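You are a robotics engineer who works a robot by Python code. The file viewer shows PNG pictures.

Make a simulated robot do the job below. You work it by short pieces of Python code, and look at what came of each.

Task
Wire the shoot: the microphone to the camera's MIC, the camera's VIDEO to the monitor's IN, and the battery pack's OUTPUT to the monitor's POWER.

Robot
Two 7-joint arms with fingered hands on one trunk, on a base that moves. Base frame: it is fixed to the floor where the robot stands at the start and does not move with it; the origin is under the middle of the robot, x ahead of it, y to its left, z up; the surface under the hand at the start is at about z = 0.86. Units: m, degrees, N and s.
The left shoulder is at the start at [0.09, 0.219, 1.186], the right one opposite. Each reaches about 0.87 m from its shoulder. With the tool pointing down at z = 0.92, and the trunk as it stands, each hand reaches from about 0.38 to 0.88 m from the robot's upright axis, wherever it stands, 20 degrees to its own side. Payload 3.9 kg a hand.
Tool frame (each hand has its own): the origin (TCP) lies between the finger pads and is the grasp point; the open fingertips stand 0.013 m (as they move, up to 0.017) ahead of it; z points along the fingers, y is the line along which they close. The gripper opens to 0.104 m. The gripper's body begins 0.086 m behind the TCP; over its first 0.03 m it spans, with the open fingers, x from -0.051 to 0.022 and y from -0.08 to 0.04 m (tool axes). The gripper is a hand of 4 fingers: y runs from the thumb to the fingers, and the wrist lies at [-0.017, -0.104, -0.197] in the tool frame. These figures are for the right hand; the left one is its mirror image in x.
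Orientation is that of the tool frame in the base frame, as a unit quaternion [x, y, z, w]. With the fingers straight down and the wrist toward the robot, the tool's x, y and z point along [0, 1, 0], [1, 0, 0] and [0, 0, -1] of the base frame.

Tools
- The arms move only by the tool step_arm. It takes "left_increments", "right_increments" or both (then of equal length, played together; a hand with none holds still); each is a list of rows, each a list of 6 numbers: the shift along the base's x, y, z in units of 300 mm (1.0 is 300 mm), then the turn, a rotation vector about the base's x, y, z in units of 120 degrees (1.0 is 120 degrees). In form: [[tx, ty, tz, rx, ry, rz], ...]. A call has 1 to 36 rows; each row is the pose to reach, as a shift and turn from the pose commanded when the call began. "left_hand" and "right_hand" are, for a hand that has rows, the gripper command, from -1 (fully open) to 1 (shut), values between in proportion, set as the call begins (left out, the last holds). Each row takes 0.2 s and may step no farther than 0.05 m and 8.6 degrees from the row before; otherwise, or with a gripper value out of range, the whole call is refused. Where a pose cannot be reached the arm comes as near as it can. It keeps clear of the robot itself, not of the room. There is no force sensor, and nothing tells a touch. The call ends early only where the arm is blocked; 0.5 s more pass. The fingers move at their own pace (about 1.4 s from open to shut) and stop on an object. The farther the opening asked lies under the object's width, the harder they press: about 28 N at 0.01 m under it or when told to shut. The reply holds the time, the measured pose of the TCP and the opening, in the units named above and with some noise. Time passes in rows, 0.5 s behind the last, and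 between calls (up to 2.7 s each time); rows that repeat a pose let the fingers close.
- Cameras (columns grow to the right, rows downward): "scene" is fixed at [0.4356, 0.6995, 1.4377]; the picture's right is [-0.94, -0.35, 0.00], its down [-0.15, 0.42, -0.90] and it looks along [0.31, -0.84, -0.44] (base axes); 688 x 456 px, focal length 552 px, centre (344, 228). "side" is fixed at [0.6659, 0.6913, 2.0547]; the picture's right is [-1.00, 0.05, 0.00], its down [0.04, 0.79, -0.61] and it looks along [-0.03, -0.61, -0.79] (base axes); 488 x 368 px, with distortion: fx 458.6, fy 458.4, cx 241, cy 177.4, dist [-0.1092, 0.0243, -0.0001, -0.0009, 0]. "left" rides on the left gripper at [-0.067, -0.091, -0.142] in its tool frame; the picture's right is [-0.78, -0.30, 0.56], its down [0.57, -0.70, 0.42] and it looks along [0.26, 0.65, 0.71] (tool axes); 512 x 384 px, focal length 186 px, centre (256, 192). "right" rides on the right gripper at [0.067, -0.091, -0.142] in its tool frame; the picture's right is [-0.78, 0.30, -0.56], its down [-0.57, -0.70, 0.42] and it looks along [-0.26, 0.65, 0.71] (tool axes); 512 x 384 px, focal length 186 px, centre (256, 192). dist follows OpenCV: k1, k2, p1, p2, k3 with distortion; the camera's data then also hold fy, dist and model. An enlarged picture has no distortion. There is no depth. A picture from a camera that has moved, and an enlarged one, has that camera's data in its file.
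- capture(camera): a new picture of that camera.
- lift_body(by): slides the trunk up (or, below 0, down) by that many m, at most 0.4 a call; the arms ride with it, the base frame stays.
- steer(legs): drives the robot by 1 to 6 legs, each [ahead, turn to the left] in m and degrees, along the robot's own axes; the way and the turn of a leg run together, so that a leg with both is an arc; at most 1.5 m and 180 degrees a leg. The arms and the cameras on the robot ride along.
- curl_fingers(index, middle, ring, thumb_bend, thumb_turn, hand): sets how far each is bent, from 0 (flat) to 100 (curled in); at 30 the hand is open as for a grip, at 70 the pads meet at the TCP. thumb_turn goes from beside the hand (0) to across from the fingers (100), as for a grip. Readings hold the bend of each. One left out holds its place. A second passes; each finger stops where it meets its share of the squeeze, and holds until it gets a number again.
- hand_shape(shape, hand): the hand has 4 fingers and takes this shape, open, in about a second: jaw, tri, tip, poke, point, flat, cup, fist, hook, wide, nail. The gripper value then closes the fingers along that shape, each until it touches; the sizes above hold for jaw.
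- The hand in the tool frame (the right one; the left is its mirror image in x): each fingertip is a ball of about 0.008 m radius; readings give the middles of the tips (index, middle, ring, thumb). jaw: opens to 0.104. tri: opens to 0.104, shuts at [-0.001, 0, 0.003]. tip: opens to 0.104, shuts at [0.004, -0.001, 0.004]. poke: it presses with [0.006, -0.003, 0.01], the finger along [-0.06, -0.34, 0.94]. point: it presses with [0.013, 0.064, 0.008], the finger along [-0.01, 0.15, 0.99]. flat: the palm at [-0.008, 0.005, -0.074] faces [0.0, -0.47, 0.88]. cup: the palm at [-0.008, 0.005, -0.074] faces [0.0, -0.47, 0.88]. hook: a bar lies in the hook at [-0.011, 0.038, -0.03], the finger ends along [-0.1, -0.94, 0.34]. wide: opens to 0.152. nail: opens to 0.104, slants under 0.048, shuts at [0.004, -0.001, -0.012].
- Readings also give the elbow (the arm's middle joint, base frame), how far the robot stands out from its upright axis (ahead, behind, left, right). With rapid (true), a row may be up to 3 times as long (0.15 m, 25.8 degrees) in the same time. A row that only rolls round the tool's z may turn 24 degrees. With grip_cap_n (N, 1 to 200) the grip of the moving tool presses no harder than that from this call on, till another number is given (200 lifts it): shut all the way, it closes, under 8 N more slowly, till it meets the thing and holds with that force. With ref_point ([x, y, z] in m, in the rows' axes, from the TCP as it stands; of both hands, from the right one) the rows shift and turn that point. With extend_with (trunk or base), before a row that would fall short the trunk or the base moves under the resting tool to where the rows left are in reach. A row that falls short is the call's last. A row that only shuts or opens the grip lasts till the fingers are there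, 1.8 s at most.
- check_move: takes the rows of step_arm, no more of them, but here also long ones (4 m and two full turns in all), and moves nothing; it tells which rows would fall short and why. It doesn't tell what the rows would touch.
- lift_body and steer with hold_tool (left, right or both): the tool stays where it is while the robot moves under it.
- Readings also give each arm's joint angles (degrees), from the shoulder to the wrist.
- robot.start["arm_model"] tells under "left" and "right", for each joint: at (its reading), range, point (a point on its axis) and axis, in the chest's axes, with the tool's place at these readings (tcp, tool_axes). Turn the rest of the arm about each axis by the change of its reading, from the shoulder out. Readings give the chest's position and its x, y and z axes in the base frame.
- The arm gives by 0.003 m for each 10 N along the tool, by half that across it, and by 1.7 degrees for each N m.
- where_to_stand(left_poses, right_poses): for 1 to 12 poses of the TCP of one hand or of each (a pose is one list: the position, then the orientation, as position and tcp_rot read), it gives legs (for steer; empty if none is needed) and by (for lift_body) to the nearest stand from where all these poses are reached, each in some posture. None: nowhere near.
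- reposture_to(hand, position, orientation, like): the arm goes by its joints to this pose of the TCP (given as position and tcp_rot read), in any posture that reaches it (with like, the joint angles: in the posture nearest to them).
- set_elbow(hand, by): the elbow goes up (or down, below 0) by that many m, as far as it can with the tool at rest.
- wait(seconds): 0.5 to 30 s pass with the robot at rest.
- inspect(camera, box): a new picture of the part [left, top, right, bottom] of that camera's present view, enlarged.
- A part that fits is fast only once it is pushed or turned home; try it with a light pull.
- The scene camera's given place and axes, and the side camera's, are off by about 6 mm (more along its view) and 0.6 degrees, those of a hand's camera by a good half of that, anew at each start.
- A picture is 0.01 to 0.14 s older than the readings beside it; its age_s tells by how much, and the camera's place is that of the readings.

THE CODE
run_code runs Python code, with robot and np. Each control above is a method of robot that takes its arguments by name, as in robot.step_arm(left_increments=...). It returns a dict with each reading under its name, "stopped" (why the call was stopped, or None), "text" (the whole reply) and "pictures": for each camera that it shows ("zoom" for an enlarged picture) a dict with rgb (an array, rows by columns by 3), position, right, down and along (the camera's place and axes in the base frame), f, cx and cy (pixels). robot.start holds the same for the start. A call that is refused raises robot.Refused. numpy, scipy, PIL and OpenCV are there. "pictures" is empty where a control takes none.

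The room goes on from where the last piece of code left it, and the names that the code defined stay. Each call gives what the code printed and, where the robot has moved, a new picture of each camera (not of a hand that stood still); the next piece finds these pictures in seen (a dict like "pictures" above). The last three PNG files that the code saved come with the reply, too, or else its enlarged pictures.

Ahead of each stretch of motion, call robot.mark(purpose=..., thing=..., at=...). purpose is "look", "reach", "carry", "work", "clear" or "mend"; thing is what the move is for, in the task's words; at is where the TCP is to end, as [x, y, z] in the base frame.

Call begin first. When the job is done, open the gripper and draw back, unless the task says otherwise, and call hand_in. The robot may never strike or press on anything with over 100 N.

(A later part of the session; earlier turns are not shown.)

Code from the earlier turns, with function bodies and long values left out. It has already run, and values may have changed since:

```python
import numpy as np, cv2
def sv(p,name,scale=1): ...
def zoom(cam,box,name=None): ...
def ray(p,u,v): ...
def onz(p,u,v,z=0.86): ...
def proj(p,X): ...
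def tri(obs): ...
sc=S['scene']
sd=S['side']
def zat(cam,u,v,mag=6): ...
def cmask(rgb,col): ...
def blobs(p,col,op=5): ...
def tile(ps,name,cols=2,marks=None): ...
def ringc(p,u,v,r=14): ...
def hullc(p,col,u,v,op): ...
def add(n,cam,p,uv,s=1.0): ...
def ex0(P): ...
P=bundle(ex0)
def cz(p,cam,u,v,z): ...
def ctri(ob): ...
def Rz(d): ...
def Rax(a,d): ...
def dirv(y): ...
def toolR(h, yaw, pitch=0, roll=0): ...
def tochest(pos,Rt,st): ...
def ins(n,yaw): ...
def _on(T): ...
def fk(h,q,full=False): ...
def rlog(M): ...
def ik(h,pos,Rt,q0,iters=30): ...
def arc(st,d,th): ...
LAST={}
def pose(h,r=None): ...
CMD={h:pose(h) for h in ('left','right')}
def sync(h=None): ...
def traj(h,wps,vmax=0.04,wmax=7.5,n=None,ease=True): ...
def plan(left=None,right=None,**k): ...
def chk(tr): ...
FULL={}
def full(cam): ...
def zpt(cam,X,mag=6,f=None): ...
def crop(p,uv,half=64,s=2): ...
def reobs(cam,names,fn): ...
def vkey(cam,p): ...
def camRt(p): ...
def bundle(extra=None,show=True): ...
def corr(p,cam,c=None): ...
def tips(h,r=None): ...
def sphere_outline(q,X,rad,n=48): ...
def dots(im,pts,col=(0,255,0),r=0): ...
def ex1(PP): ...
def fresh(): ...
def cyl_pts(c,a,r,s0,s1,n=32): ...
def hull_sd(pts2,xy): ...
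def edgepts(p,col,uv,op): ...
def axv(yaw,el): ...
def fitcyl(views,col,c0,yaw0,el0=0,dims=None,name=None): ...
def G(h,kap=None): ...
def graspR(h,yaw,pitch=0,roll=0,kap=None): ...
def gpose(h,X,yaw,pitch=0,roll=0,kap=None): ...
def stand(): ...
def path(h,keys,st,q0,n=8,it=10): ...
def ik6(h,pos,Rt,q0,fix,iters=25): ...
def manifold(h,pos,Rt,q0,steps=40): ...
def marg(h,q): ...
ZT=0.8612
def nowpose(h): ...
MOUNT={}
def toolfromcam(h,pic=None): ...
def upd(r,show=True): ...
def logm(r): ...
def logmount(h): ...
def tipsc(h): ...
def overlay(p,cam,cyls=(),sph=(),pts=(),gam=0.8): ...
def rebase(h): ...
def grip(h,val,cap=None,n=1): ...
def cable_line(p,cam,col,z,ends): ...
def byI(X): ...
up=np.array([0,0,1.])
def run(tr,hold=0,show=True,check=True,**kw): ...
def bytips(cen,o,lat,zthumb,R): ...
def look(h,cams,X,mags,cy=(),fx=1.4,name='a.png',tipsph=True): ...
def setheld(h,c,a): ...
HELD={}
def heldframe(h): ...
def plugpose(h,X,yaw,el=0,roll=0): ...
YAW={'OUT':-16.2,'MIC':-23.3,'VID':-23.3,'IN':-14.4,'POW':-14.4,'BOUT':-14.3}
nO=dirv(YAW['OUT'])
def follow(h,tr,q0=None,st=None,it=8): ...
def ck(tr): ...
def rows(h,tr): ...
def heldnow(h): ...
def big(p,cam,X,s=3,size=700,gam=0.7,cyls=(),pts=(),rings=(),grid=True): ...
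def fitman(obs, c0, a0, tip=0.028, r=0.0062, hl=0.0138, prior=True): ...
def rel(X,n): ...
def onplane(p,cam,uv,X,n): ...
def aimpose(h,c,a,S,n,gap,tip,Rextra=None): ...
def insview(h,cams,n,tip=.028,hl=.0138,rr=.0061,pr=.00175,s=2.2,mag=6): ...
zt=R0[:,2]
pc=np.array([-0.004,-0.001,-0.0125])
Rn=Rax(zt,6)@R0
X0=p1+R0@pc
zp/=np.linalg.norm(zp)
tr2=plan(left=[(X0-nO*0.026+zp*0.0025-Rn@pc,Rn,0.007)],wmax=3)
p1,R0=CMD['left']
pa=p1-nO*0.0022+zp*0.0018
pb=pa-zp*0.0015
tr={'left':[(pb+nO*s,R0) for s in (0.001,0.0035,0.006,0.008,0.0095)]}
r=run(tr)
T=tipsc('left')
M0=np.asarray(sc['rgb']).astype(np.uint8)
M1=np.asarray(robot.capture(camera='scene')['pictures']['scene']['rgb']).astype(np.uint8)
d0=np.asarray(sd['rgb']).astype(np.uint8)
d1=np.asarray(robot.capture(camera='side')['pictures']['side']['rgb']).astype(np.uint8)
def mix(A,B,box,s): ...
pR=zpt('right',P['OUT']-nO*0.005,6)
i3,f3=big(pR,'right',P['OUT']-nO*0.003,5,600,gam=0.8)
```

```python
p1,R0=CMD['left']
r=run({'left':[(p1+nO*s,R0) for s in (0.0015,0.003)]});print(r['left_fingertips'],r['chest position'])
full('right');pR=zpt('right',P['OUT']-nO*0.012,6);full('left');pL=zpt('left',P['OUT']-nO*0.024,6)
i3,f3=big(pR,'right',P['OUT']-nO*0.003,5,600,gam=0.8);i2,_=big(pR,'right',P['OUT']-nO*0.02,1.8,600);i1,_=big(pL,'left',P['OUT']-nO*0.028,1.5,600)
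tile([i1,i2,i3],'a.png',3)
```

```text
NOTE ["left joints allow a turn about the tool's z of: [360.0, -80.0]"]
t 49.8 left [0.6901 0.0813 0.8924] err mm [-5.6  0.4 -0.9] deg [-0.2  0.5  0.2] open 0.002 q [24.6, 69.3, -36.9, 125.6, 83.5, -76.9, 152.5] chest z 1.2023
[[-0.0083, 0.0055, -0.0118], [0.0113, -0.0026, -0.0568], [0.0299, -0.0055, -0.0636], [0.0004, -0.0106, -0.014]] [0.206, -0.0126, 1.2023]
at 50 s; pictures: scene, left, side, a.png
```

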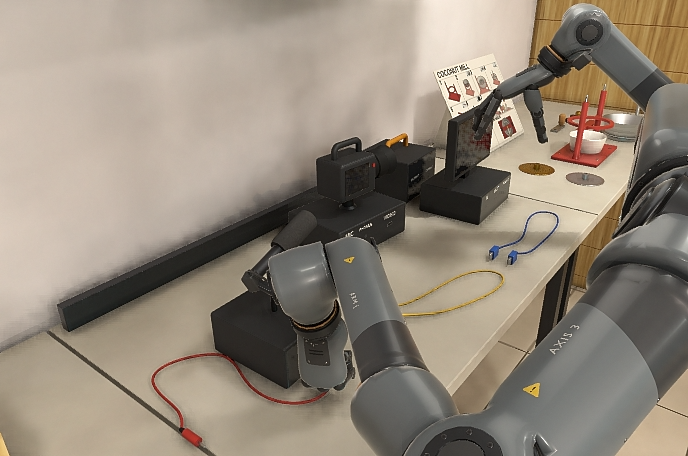

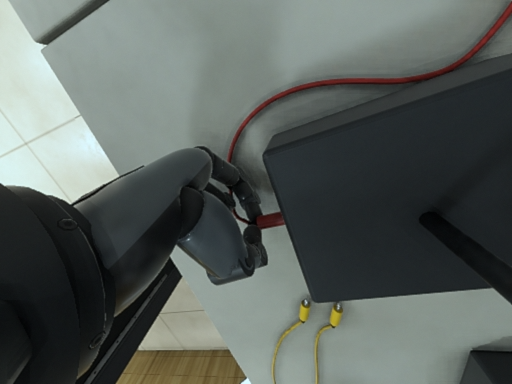

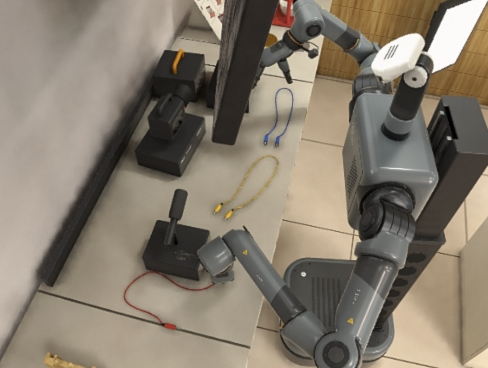

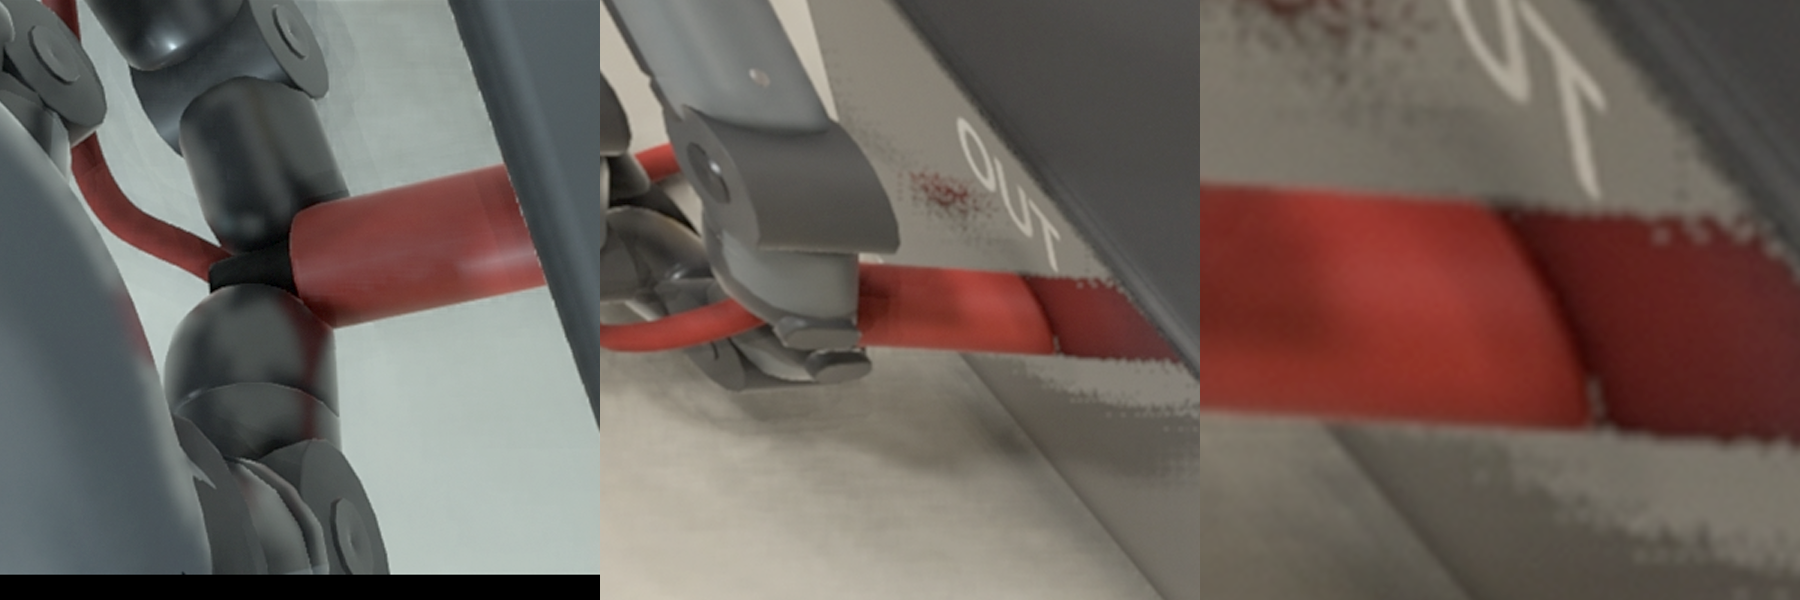

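```python
p1,R0=CMD['left']
r=run({'left':[(p1+nO*s,R0) for s in (0.0018,0.0018,-0.002,-0.005,-0.0065)]});print(r['left_fingertips'],r['chest position'])
full('right');pR=zpt('right',P['OUT']-nO*0.012,6);full('left');pL=zpt('left',P['OUT']-nO*0.024,6)
i3,f3=big(pR,'right',P['OUT']-nO*0.003,5,600,gam=0.8);i2,_=big(pR,'right',P['OUT']-nO*0.02,1.8,600);i1,_=big(pL,'left',P['OUT']-nO*0.028,1.5,600)
tile([i1,i2,i3],'a.png',3)
full('scene');full('side')
```

```text
NOTE ["left joints allow a turn about the tool's z of: [360.0, -80.0]"]
t 51.1 left [0.6901 0.0811 0.8924] err mm [ 0.7 -1.6 -0.9] deg [-0.2  0.3  0. ] open 0.0016 q [24.0, 69.8, -36.5, 126.4, 83.4, -76.6, 152.7] chest z 1.2029
[[-0.0083, 0.0055, -0.0118], [0.0113, -0.0026, -0.0568], [0.0299, -0.0055, -0.0636], [0.0004, -0.0106, -0.014]] [0.2087, -0.0121, 1.2029]
at 51 s; pictures: scene, side, a.png
```

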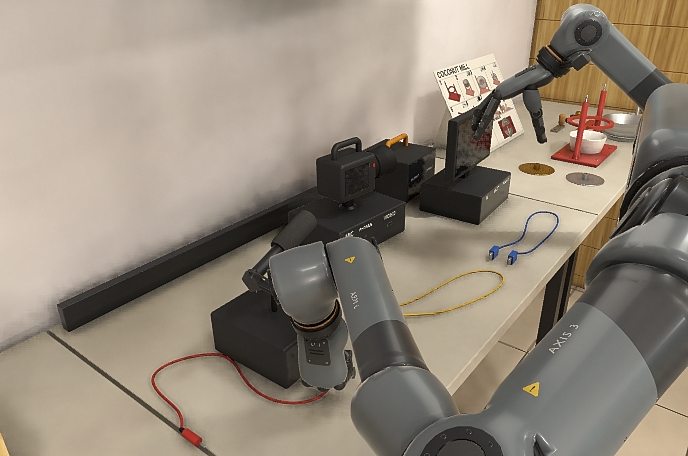

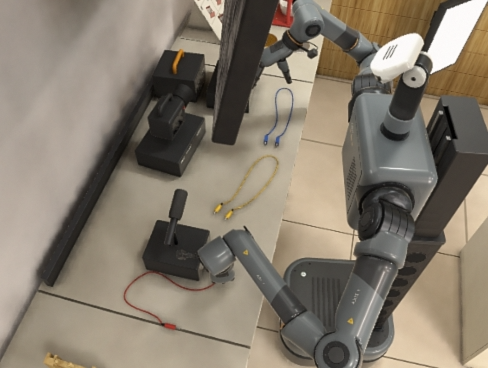

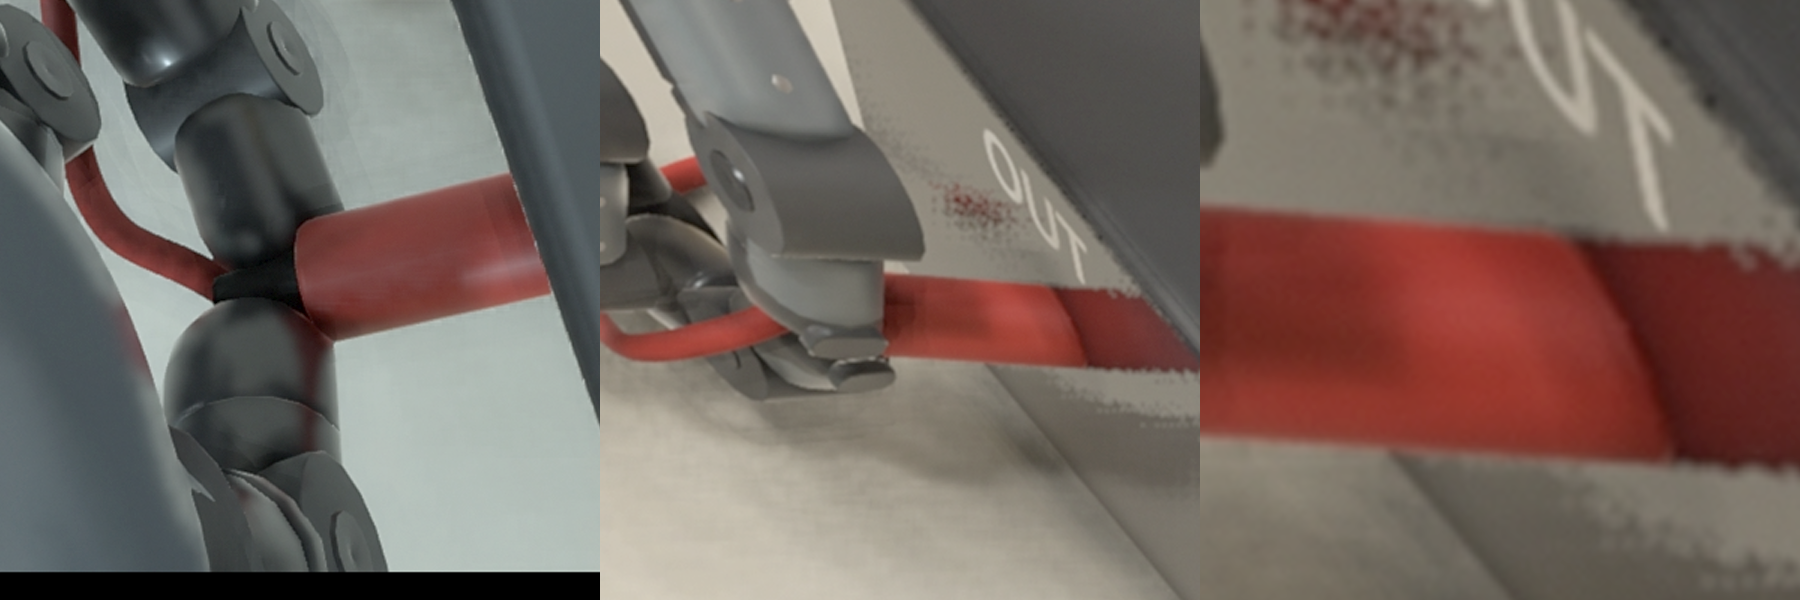

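```python
X=cz(FULL['scene'],'scene',191,437,ZT+.0063);print(X)
pS=zpt('scene',X);pD=zpt('side',X)
c1,a1,_,_=fitcyl([('scene',pS),('side',pD)],'r',X,175,dims=(.0061,.01375))
tile([overlay(pS,'scene',[(c1,a1,.0061,-.0138,.0138)]),overlay(pD,'side',[(c1,a1,.0061,-.0138,.0138)]),zat('side',170,290,3)['rgb']],'a.png',3)
```

```text
[0.8208 0.2693 0.8675]
[0.8206 0.2688 0.8674] yaw 162.5 el 1.1 r 6.10 hl 13.75 med res 0.28
at 51 s; pictures: none, as the robot has not moved
```

View /workdir/runs/start0/a.png

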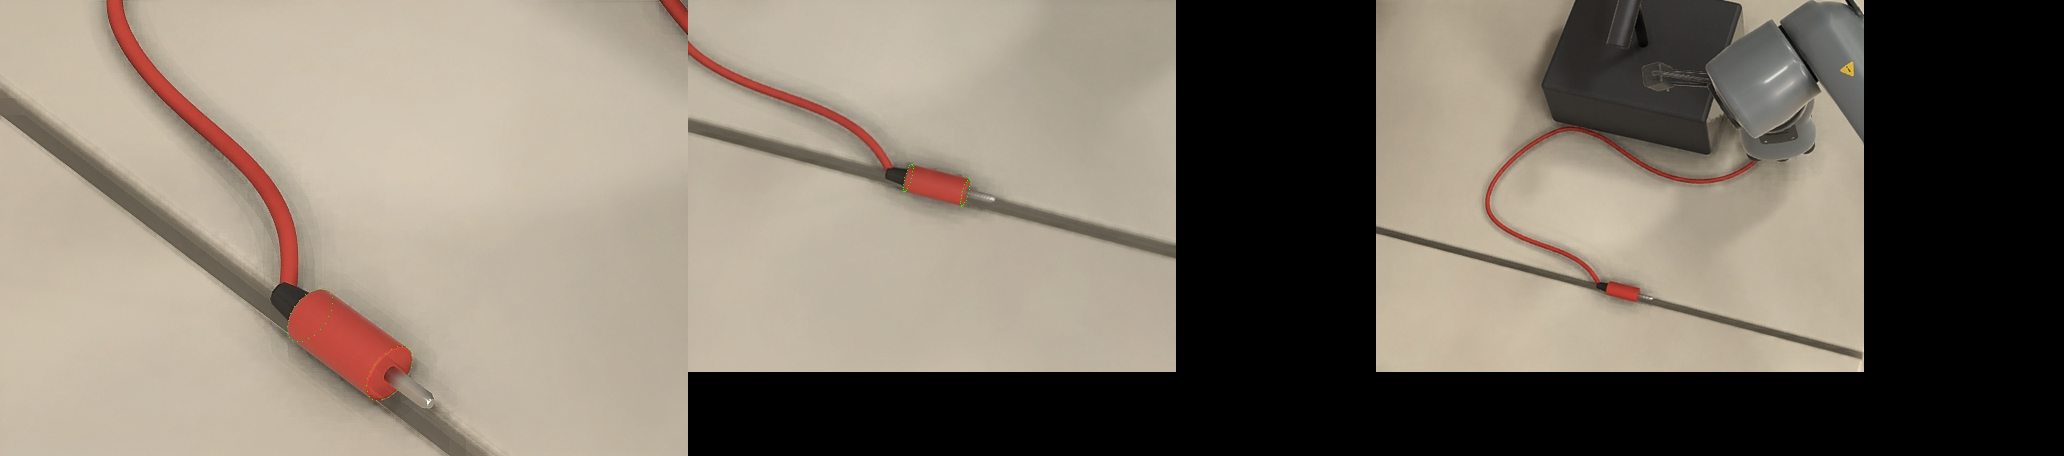

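```python
CMD['left']=(CMD['left'][0]+np.array([-0.0018,-0.0014,-0.0005]),CMD['left'][1])
NPC={'left':np.array([-0.0045,-0.002,-0.0127]),'right':np.array([0.0045,-0.002,-0.0127])}
def npose(h,X,yaw,pitch=12,roll=0,kap=None):
    R=graspR(h,yaw,pitch,roll,kap);return np.array(X,float)-R@NPC[h],R
p1,R0=CMD['left']
robot.mark(purpose='clear',thing='red plug in the microphone OUT',at=list(map(float,p1-zp*0.025)))
tr={'left':[(p1+nO*0.001,R0),(p1+nO*0.001,R0),(p1-zp*0.005,R0),(p1-zp*0.014-nO*0.002+up*0.001,R0)]}
r=run(tr,left_hand=0.62)
g1=np.array([c1[0],c1[1],ZT+0.0085])-a1*0.004
Xp=CMD['left'][0]+CMD['left'][1]@NPC['left']
w=[npose('left',Xp-zp*0.012+up*0.02-nO*0.008,-24,8,-52),npose('left',[0.675,0.165,0.96],-65,10,-35),npose('left',[0.715,0.225,0.955],-120,12,-15),npose('left',[0.785,0.265,0.925],-175,12,0),npose('left',g1+up*0.022,-197.5),npose('left',g1+up*0.006,-197.5)+(0.01,),npose('left',g1,-197.5)+(0.005,)]
tr=plan(left=w,wmax=7.8);print(len(tr['left']))
robot.mark(purpose='reach',thing='second red plug',at=list(map(float,w[-1][0])))
r=run(tr);print(r['left_fingertips'])
T=tipsc('left');o1=np.cross(a1,up);print([np.round([(t-c1)@a1,(t-c1)@o1,t[2]-ZT],4) for t in T[[0,3]]])
V=look('left',['left','scene'],T[[0,3]].mean(0),[5,6],fx=1.2)
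```

```text
NOTE ["left joints allow a turn about the tool's z of: [360.0, -80.0]"]
t 52.2 left [0.6898 0.0927 0.9032] err mm [ 0.9 -0.2  1.4] deg [-0.2  0.2  0.1] open 0.0196 q [23.2, 72.1, -34.3, 126.8, 85.9, -76.8, 151.3] chest z 1.2026
29
NOTE ["left joints allow a turn about the tool's z of: [20.0, -230.0]"]
t 58.2 left [0.8272 0.2669 0.8573] err mm [1.  0.7 1.1] deg [-0.2  0.1 -0.1] open 0.0196 q [46.4, 52.6, -36.0, 58.2, 101.1, -91.8, -75.0] chest z 1.2021
[[-0.0094, 0.0174, -0.0117], [0.0106, -0.0041, -0.046], [0.0298, -0.0064, -0.0542], [-0.0001, -0.0188, -0.0132]]
[array([-0.0065, -0.0194,  0.0073]), array([-0.006 ,  0.0179,  0.0088])]
at 58 s; pictures: scene, left, side, a.png
```

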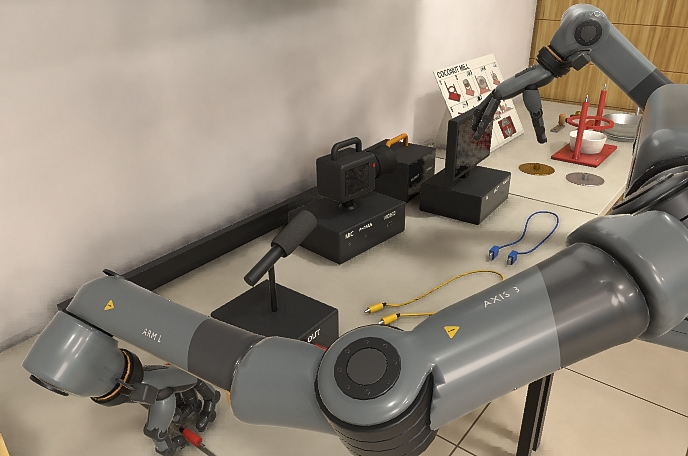

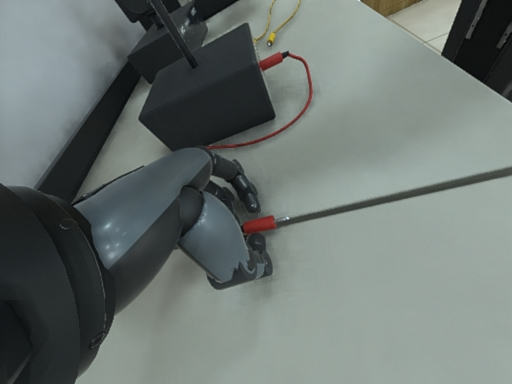

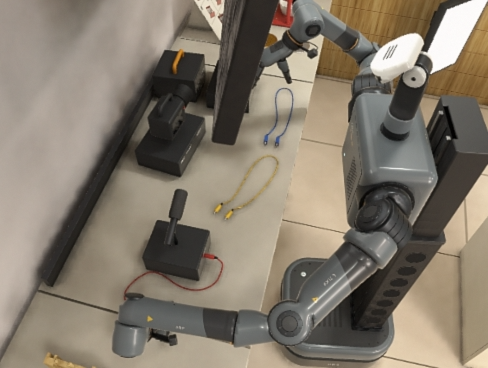

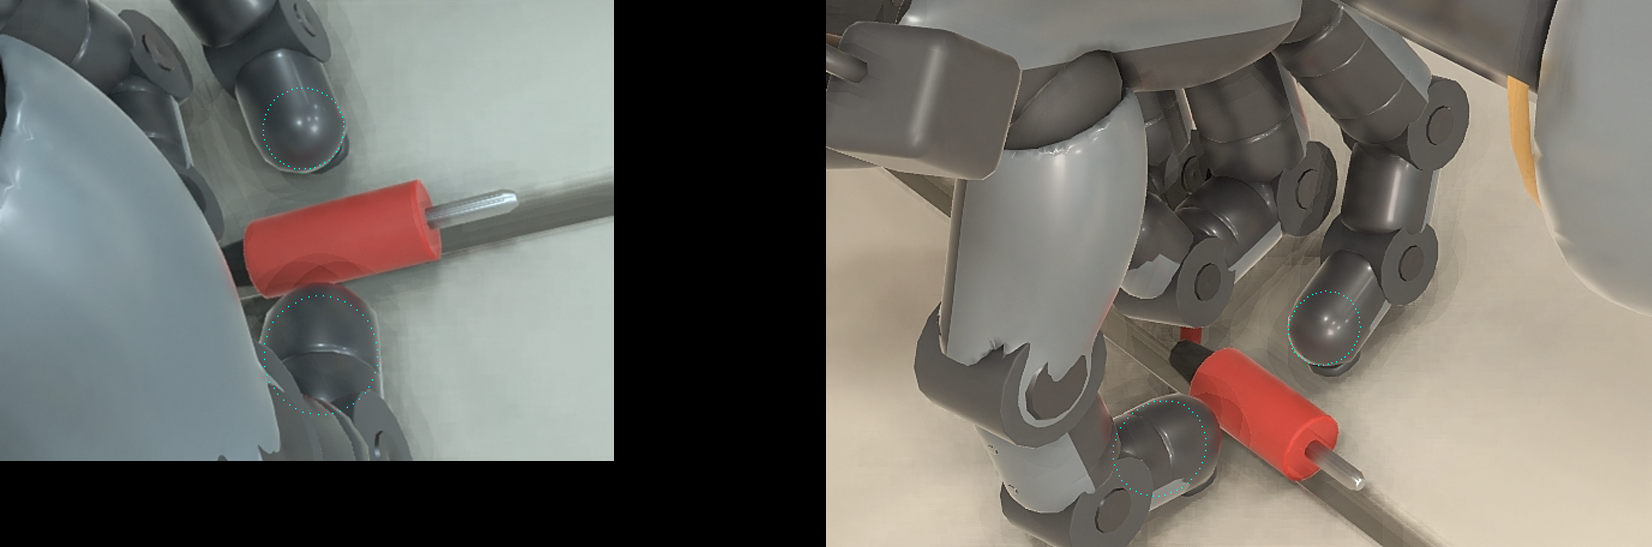

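```python
r=grip('left',1,5)
robot.mark(purpose='carry',thing='red plug to the camera MIC',at=[0.745,-0.233,0.90])
pg,Rg=CMD['left']
r=run(plan(left=[(pg+up*0.016,Rg,0.008),(pg+up*0.04+a1*0.018,Rg,0.014)],ease=False));print(r['left_fingertips'])
T=tipsc('left')
V=look('left',['left','scene'],T[[0,3]].mean(0),[6,6],fx=1.2)
c,a,_,_=fitcyl(V,'r',T[[0,3]].mean(0)+a1*0.005-up*0.003,157,3,dims=(.0061,.01375))
setheld('left',c,a);print(HELD)
def boxd(X,c,yaw,half):
    Y=np.abs((X-c)@Rz(yaw))-half;return np.linalg.norm(np.maximum(Y,0),axis=-1)+np.minimum(Y.max(-1),0)
def segd(X,A,B):
    t=np.clip((X-A)@(B-A)/((B-A)@(B-A)),0,1);return np.linalg.norm(X-A-t[:,None]*(B-A),axis=-1)
def dev(n,fwd,left,z): v=dirv(YAW[n]);return np.array([*(P[n]+v*fwd+np.cross(up,v)*left)[:2],z])
OBST={'micbox':lambda X:boxd(X,dev('OUT',.08,0,.897),-16.2,np.array([.08,.0635,.037])),
 'mic':lambda X:segd(X,np.array([0.8135,0.104,1.012]),np.array([0.778,-0.01,1.063]))-0.018,
 'cambox':lambda X:boxd(X,dev('MIC',.08,-.08,.897),-23.3,np.array([.08,.107,.037])),
 'cambody':lambda X:boxd(X,dev('MIC',.08,-.08,1.005),-23.3,np.array([.038,.045,.04])),
 'camlens':lambda X:segd(X,dev('MIC',.08,-.125,1.005),dev('MIC',.08,-.16,1.005))-0.032,
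 'camhandle':lambda X:segd(X,dev('MIC',.08,-.05,1.065),dev('MIC',.08,-.11,1.065))-0.008,
 'monbox':lambda X:boxd(X,dev('IN',.079,-.066,.897),-14.4,np.array([.079,.098,.037])),
 'screen':lambda X:boxd(X,dev('IN',.082,-.066,1.025),-14.4,np.array([.013,.105,.073])),
 'battery':lambda X:boxd(X,dev('BOUT',.075,-.035,.914),-14.3,np.array([.075,.076,.054])),
 'bathandle':lambda X:segd(X,dev('BOUT',.075,.015,.995),dev('BOUT',.075,-.085,.995))-0.008}
def handspheres(h):
    m=1 if h=='right' else -1
    S=[((0.067,-0.095,-0.147),.02),((0.045,-0.11,-0.17),.012),((0.012,0.046,-0.036),.011),((0.01,0.032,-0.016),.009),((0.008,0.01,-0.012),.007),((0,-0.014,-0.013),.008),((0,-0.036,-0.018),.012),((0,-0.03,-0.048),.014),((0.002,-0.025,-0.08),.018),
       ((0.012,0.024,-0.08),.014),((-0.012,0.024,-0.08),.014),((-0.036,0.024,-0.078),.014),((-0.012,0.033,-0.034),.01),((-0.036,0.032,-0.034),.01),((-0.011,0.008,-0.03),.01),((-0.033,0.008,-0.032),.01),
       ((0.005,-0.01,-0.1),.02),((-0.031,-0.01,-0.1),.02),((-0.013,-0.04,-0.115),.03),((-0.017,-0.068,-0.15),.045),((-0.017,-0.104,-0.197),.058)]
    return np.array([[m*s[0][0],s[0][1],s[0][2]] for s in S]),np.array([s[1] for s in S])
def clear(h,trj,arm=True,skip=()):
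    C,rad=handspheres(h);f=follow(h,trj) if arm else None;st=stand();best={}
    for i,(p,R) in enumerate(trj):
        X=p+C@R.T;rr=rad
        if arm:
            pts=fk(h,f[i][0],True)[2]@Rz(st[2]).T+[st[0],st[1],1.1718+st[3]]
            X=np.r_[X,pts[3]+np.linspace(0,1,8)[:,None]*(pts[5]-pts[3])];rr=np.r_[rad,np.linspace(.065,.045,8)]
        for k,o in list(OBST.items())+[('table',lambda X:X[:,2]-ZT)]:
            d=o(X)-rr;j=int(np.argmin(d))
            if k not in skip and (k not in best or d[j]<best[k][0]): best[k]=(round(float(d[j]),3),i+1,j)
    print({k:v for k,v in best.items() if v[0]<0.05},'min joint margin',round(min(x[2] for x in f)) if arm else '')
    return f
nM=dirv(YAW['MIC'])
w=[plugpose('left',[0.72,0.265,0.94],-175,2,0),plugpose('left',[0.655,0.185,0.955],-135,0,-8),plugpose('left',[0.645,0.05,0.955],-103,0,-18),plugpose('left',[0.668,-0.09,0.945],-78,0,-32),plugpose('left',[0.705,-0.19,0.92],-48,0,-47),plugpose('left',P['MIC']-nM*0.048+up*0.001,-23.3,0,-55)]
tr=plan(left=w,wmax=7.2,vmax=0.03);print(len(tr['left']),ck(tr));f=clear('left',tr['left']);print(np.round(f[-1][0]))
```

```text
NOTE ["left joints allow a turn about the tool's z of: [20.0, -230.0]"]
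t 59.5 left [0.8273 0.2668 0.8575] err mm [1.1 0.6 1.3] deg [-0.2  0.1 -0.1] open 0.0073 q [46.3, 52.7, -36.0, 58.3, 101.1, -91.8, -74.9] chest z 1.2021
[[-0.0083, 0.0089, -0.0118], [0.0111, -0.0023, -0.0502], [0.0303, -0.0072, -0.0575], [-0.0005, -0.0143, -0.0134]] [75.0, 96.0, 98.0, 50.0, 100.0]
NOTE ["left joints allow a turn about the tool's z of: [40.0, -230.0]"]
t 61.0 left [0.8088 0.2715 0.8966] err mm [-0.3 -0.2  0.1] deg [-0.1 -0.1 -0. ] open 0.0068 q [43.4, 60.1, -34.3, 69.9, 105.5, -92.3, -69.2] chest z 1.2023
[[-0.0083, 0.0089, -0.0118], [0.0118, -0.0027, -0.0533], [0.03, -0.0054, -0.0608], [-0.0005, -0.0143, -0.0134]]
[0.8055 0.2704 0.9035] yaw 160.7 el -0.2 r 6.10 hl 13.75 med res 1.02
{'left': (array([-0.0061,  0.0001, -0.0058]), array([-0.9336, -0.2924,  0.2071]))}
29 every row is in reach
{'micbox': (0.018, 16, 2), 'mic': (0.024, 29, 26), 'cambox': (0.034, 29, 6), 'table': (0.008, 29, 2)} min joint margin 0
[ 78.  25. -80.  83.  95. -64. 165.]
at 61 s; pictures: scene, left, side, a.png
```

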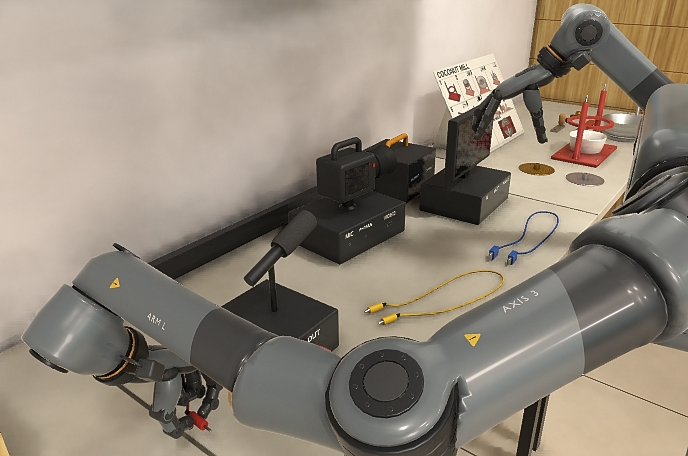

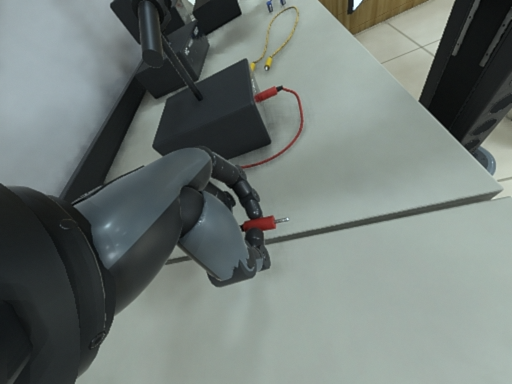

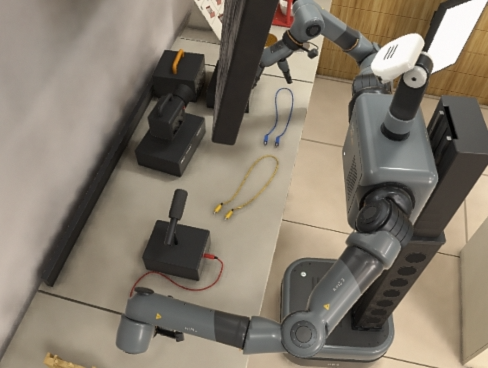

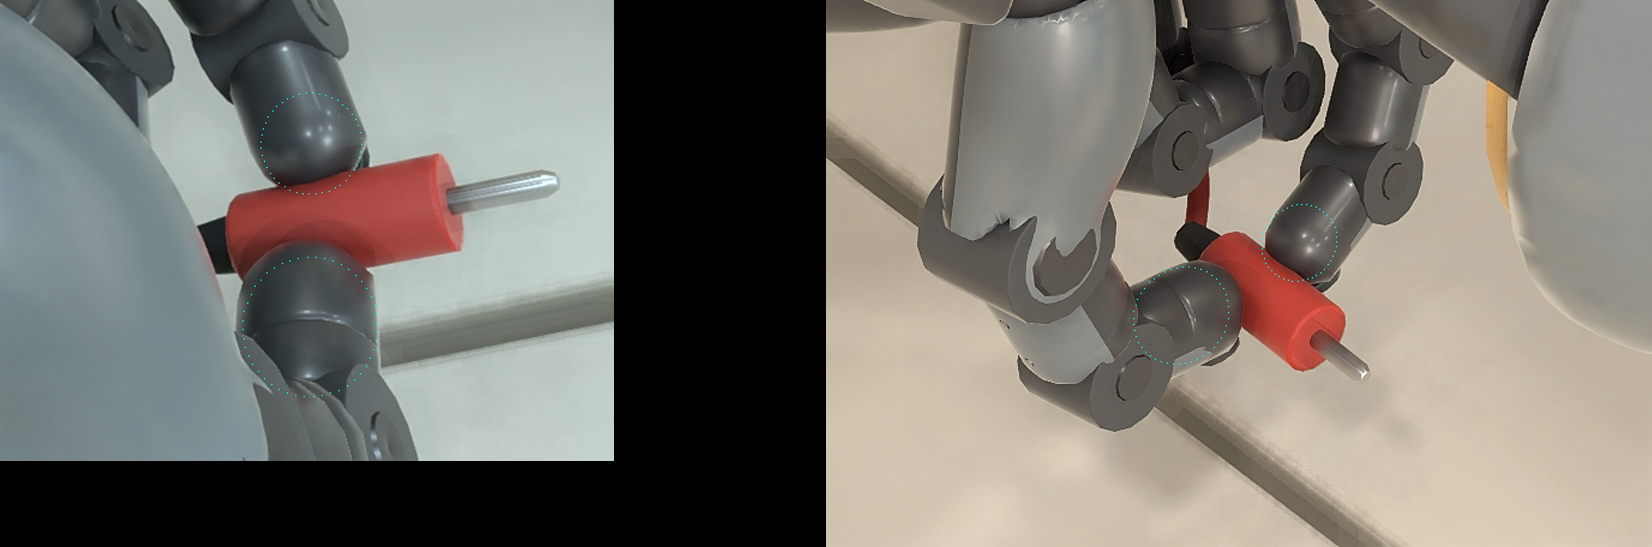

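```python
HELD['left']=(np.array([-0.0068,-0.0015,-0.0085]),HELD['left'][1])
def armclear(h,q,st,ob):
    pts=fk(h,q,True)[2]@Rz(st[2]).T+[st[0],st[1],1.1718+st[3]]
    X=pts[3]+np.linspace(0,1,20)[:,None]*(pts[5]-pts[3]);rr=np.linspace(.055,.042,20)
    return round(float((OBST[ob](X)-rr).min()),3),np.round(pts[3],2)
st=stand()
for stx in (st,(st[0],st[1],st[2]-15,st[3]),(st[0],st[1],st[2],st[3]+0.05)):
  print(np.round(stx,3))
  for roll in (-35,-45,-55):
    M=manifold('left',*tochest(*plugpose('left',P['MIC']-nM*0.013,-23.3,0,roll),stx),[70,10,-70,80,75,-80,165])
    print(' ',roll,[(int(q[2]),int(marg('left',q)),armclear('left',q,stx,'mic')[0]) for q in M[::2] if marg('left',q)>0])
```

```text
[ 0.209 -0.014 -7.424  0.03 ]
  -35 [(-20, 1, 0.106), (-28, 6, 0.097), (-37, 11, 0.088), (-45, 15, 0.079), (-54, 13, 0.071), (-62, 9, 0.068), (-71, 7, 0.068), (-80, 6, 0.073), (-89, 6, 0.082), (-97, 8, 0.092), (-106, 10, 0.103), (-114, 14, 0.113), (-121, 18, 0.122), (-129, 12, 0.128), (-136, 0, 0.133)]
  -45 [(-131, 0, 0.1), (-124, 11, 0.095), (-117, 22, 0.089), (-110, 17, 0.081), (-102, 13, 0.072), (-93, 11, 0.063), (-85, 9, 0.054), (-76, 9, 0.046), (-67, 10, 0.042), (-58, 12, 0.042), (-50, 15, 0.047), (-41, 18, 0.054), (-33, 14, 0.062), (-25, 8, 0.071), (-16, 2, 0.079)]
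  -55 [(-120, 9, 0.06), (-113, 21, 0.054), (-106, 23, 0.048), (-98, 19, 0.04), (-89, 16, 0.031), (-81, 14, 0.024), (-72, 13, 0.019), (-63, 14, 0.016), (-54, 16, 0.018), (-45, 18, 0.022), (-37, 22, 0.029), (-29, 15, 0.037), (-20, 9, 0.045), (-11, 3, 0.052)]
[  0.209  -0.014 -22.424   0.03 ]
  -35 [(-6, 1, 0.113), (-14, 0, 0.102), (-21, 1, 0.089), (-28, 2, 0.075), (-35, 5, 0.061), (-42, 6, 0.047), (-50, 2, 0.037), (-121, 3, 0.117), (-128, 9, 0.126), (-134, 12, 0.134), (-140, 4, 0.139)]
  -45 [(-2, 3, 0.088), (-9, 3, 0.079), (-17, 4, 0.068), (-23, 6, 0.056), (-30, 9, 0.042), (-38, 9, 0.03), (-45, 5, 0.02), (-54, 2, 0.015), (-63, 0, 0.017), (-101, 0, 0.061), (-110, 3, 0.074), (-118, 8, 0.084), (-125, 14, 0.093), (-131, 15, 0.1), (-136, 4, 0.105)]
  -55 [(2, 4, 0.061), (-5, 5, 0.054), (-12, 7, 0.045), (-19, 10, 0.034), (-26, 14, 0.023), (-33, 12, 0.011), (-41, 9, 0.002), (-49, 6, -0.004), (-58, 4, -0.003), (-68, 3, 0.002), (-78, 3, 0.011), (-88, 5, 0.021), (-97, 7, 0.031), (-106, 10, 0.042), (-114, 15, 0.05), (-121, 21, 0.058), (-127, 13, 0.063), (-132, 1, 0.068)]
[ 0.209 -0.014 -7.424  0.08 ]
  -35 [(-20, 0, 0.111), (-29, 5, 0.104), (-38, 10, 0.097), (-47, 14, 0.089), (-56, 15, 0.084), (-65, 12, 0.081), (-74, 10, 0.081), (-83, 8, 0.086), (-92, 8, 0.093), (-101, 9, 0.103), (-109, 12, 0.111), (-117, 15, 0.12), (-125, 17, 0.126), (-133, 12, 0.132), (-140, 0, 0.136)]
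  -45 [(-16, 2, 0.084), (-25, 7, 0.077), (-34, 12, 0.069), (-43, 18, 0.062), (-52, 18, 0.056), (-61, 15, 0.053), (-70, 13, 0.053), (-79, 11, 0.057), (-88, 12, 0.063), (-97, 13, 0.072), (-105, 16, 0.08), (-113, 20, 0.088), (-120, 23, 0.094), (-127, 11, 0.099)]
  -55 [(-11, 3, 0.055), (-21, 8, 0.049), (-30, 14, 0.043), (-39, 20, 0.035), (-47, 22, 0.03), (-56, 19, 0.026), (-65, 17, 0.025), (-75, 17, 0.028), (-84, 17, 0.033), (-92, 19, 0.04), (-101, 22, 0.047), (-108, 27, 0.054), (-116, 20, 0.059), (-123, 8, 0.064)]
at 61 s; pictures: none, as the robot has not moved
```

```python
pm=zat('scene',465,115)
nI=dirv(YAW['IN'])
print('screen top',onplane(sc,'scene',(453,122),dev('IN',0,.039,1),np.cross(up,nI)),onplane(sc,'scene',(493,101),dev('IN',0.069,0,1),nI))
w=[plugpose('left',[0.72,0.265,0.94],-175,2,0),plugpose('left',[0.655,0.185,0.955],-135,0,-8),plugpose('left',[0.645,0.05,0.955],-103,0,-16),plugpose('left',[0.668,-0.09,0.945],-78,0,-28),plugpose('left',[0.705,-0.19,0.92],-48,0,-38),plugpose('left',P['MIC']-nM*0.048+up*0.001,-23.3,0,-42)]
pr,Rr=CMD['right']
wr=[(np.array([0.54,-0.45,1.138]),Rz(-2)@Rr),(np.array([0.605,-0.545,1.138]),Rz(-4)@Rr)]
tr=plan(left=w,right=wr,wmax=7.2,vmax=0.03);print(len(tr['left']),ck(tr));f=clear('left',tr['left']);clear('right',tr['right'],arm=False)
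```

```text
screen top [ 0.6398 -0.5242  1.0981] [ 0.5762 -0.7153  1.1068]
28 right hand would fall short: row 3, 4, 5, 6, 7, 8, 9, 10, 11, 12, 13, 14, 15, 16, 17, 18, 19, 20, 21, 22, 23, 24, 25, 26, 27, 28 (row 3: joint 7 at its end (1 is at the s
{'micbox': (0.018, 16, 2), 'cambox': (0.034, 28, 6), 'table': (0.013, 28, 3)} min joint margin 0
{'screen': (0.045, 28, 4)} min joint margin
at 61 s; pictures: scene, side, 326_zoom.png
```

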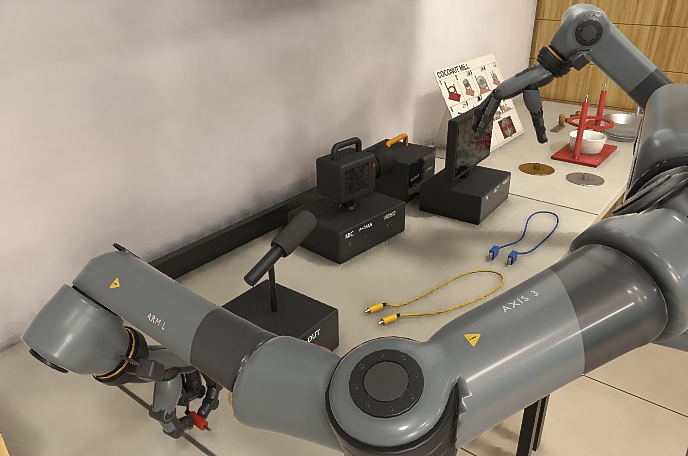

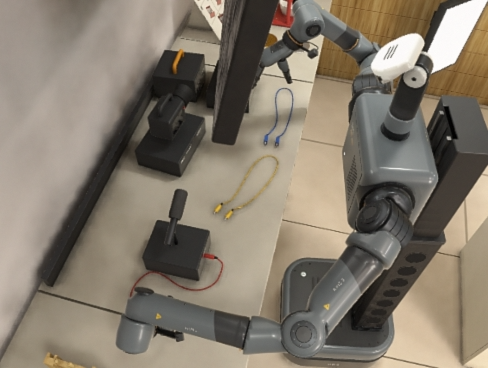

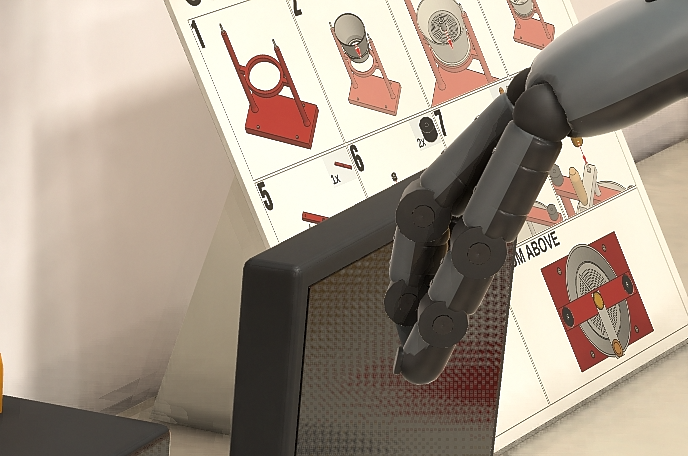

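```python
def camat(h,p,R):
    Rc=R@MOUNT[h][0];return dict(position=p+R@MOUNT[h][1],right=Rc[:,0],down=Rc[:,1],along=Rc[:,2],f=186.1,cx=256,cy=192)
def ck(tr):
    t=robot.check_move(**{h+'_increments':rows(h,t) for h,t in tr.items()})['text']
    import re
    return [re.sub(r'(row \d+)(, \d+)+',r'\1..',l)[:200] for l in t.split('\n') if 'fingertips' not in l]
for dy in (-15,-22,-28):
    Rn=Rz(dy)@Rr;pn=np.array([0.535,-0.475,1.284])-Rn@MOUNT['right'][1]
    wr=[((pr+pn)/2+up*0.008,Rz(dy*0.6)@Rr),(pn,Rn)]
    tr=plan(left=w,right=wr,wmax=7.2,vmax=0.03);print(dy,pn,proj(camat('right',pn,Rn),P['MIC']),ck(tr))
```

```text
-15 [ 0.6094 -0.5593  1.1415] [ 53.4226 116.1494] ['right hand would fall short: row 12.. (row 12: joint 7 at its end (1 is at the shoulder); short by 0.009 m and 1.0 degrees; another posture of the arm reaches the last pose; with extend_with the robot']
-22 [ 0.5985 -0.5677  1.1415] [ 17.751  116.0465] ['every row is in reach']
-28 [ 0.5885 -0.5738  1.1415] [-17.5002 118.0948] ['every row is in reach']
at 61 s; pictures: scene, side
```

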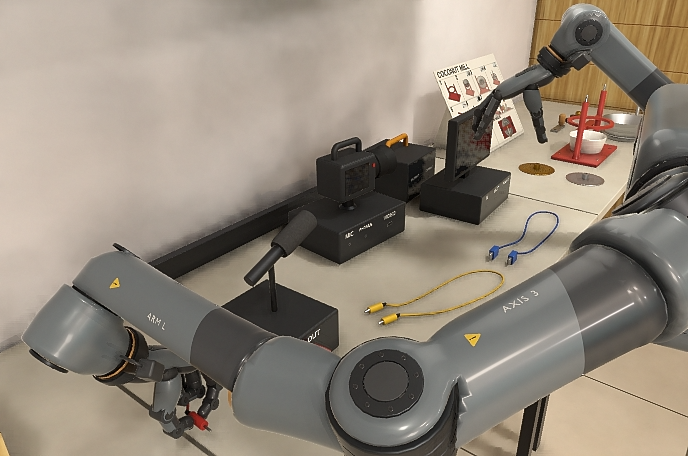

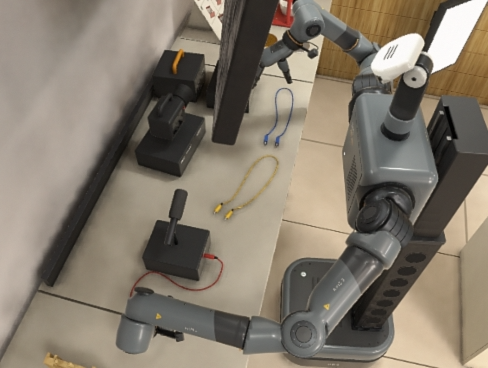

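```python
for dy,tl_ in ((-18,12),(-22,16),(-26,22),(-14,12)):
    R1=Rz(dy)@Rr;Rn=Rax(R1[:,1],tl_)@R1;pn=np.array([0.535,-0.475,1.29])-Rn@MOUNT['right'][1]
    wr=[((pr+pn)/2+up*0.008,Rax(R1[:,1],tl_*.5)@Rz(dy*0.6)@Rr),(pn,Rn)]
    tr=plan(right=wr);print(dy,tl_,pn,'wrist',pn+Rn@[-.017,-.104,-.197],proj(camat('right',pn,Rn),[P['MIC'],P['MIC']-nM*0.07]).round(),ck(tr))
```

```text
-18 12 [ 0.6128 -0.5331  1.1367] wrist [ 0.4985 -0.5621  1.3264] [[ 92. 164.]
 [ 54. 184.]] ['every row is in reach']
-22 16 [ 0.612  -0.5282  1.1345] wrist [ 0.4917 -0.5615  1.3198] [[ 93. 179.]
 [ 58. 203.]] ['every row is in reach']
-26 22 [ 0.6145 -0.5184  1.1327] wrist [ 0.4847 -0.5607  1.3096] [[104. 201.]
 [ 73. 228.]] ['every row is in reach']
-14 12 [ 0.6166 -0.5275  1.1367] wrist [ 0.5046 -0.5644  1.3264] [[106. 162.]
 [ 69. 179.]] ['right hand would fall short: row 5.. (row 5: joint 7 at its end (1 is at the shoulder); short by 0.034 m and 3.0 degrees; another posture of the arm reaches the last pose; with extend_with the robot l']
at 61 s; pictures: scene, side
```

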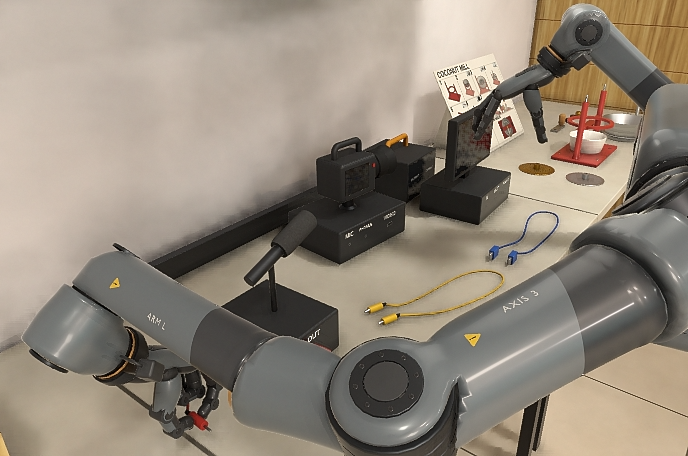

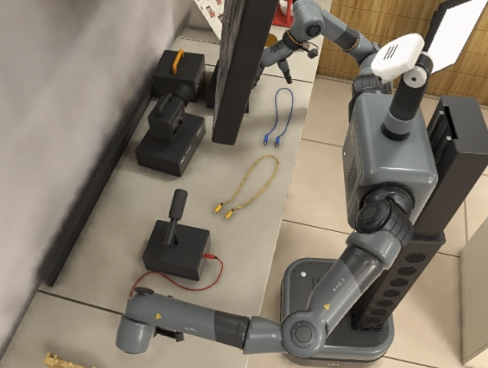

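```python
R1=Rz(-22)@Rr;Rn=Rax(R1[:,1],16)@R1;pn=np.array([0.535,-0.475,1.30])-Rn@MOUNT['right'][1]
wr=[((pr+pn)/2+up*0.008,Rax(R1[:,1],8)@Rz(-13)@Rr),(pn,Rn)]
tr=plan(left=w[:4],right=wr,wmax=7.2,vmax=0.03)
robot.mark(purpose='carry',thing='red plug to the camera MIC',at=list(map(float,w[-1][0])))
r=run(tr);print(r['left_fingertips'],r['left_elbow'])
```

```text
NOTE ["left joints allow a turn about the tool's z of: [270.0, -60.0]", "right joints allow a turn about the tool's z of: [150.0, 0.0]"]
t 65.8 left [ 0.6625 -0.0854  0.9364] err mm [ 0.5  0.7 -0.3] deg [-0.1  0.1 -0.2] open 0.0058 q [54.1, 36.0, -57.9, 118.0, 60.5, -104.8, 122.1] chest z 1.2026
t 65.8 right [ 0.6131 -0.5286  1.1429] err mm [ 1.1 -0.4 -1.6] deg [-0.1  0.3  0.1] open 0.1036 q [-11.6, 75.8, 41.7, 97.4, -92.4, 82.7, -166.7] chest z 1.2026
[[-0.008, 0.0079, -0.0118], [0.0112, -0.0036, -0.0552], [0.0304, -0.005, -0.0628], [0.0012, -0.0129, -0.0125]] [0.5753, 0.2742, 1.0833]
at 66 s; pictures: scene, right, left, side
```

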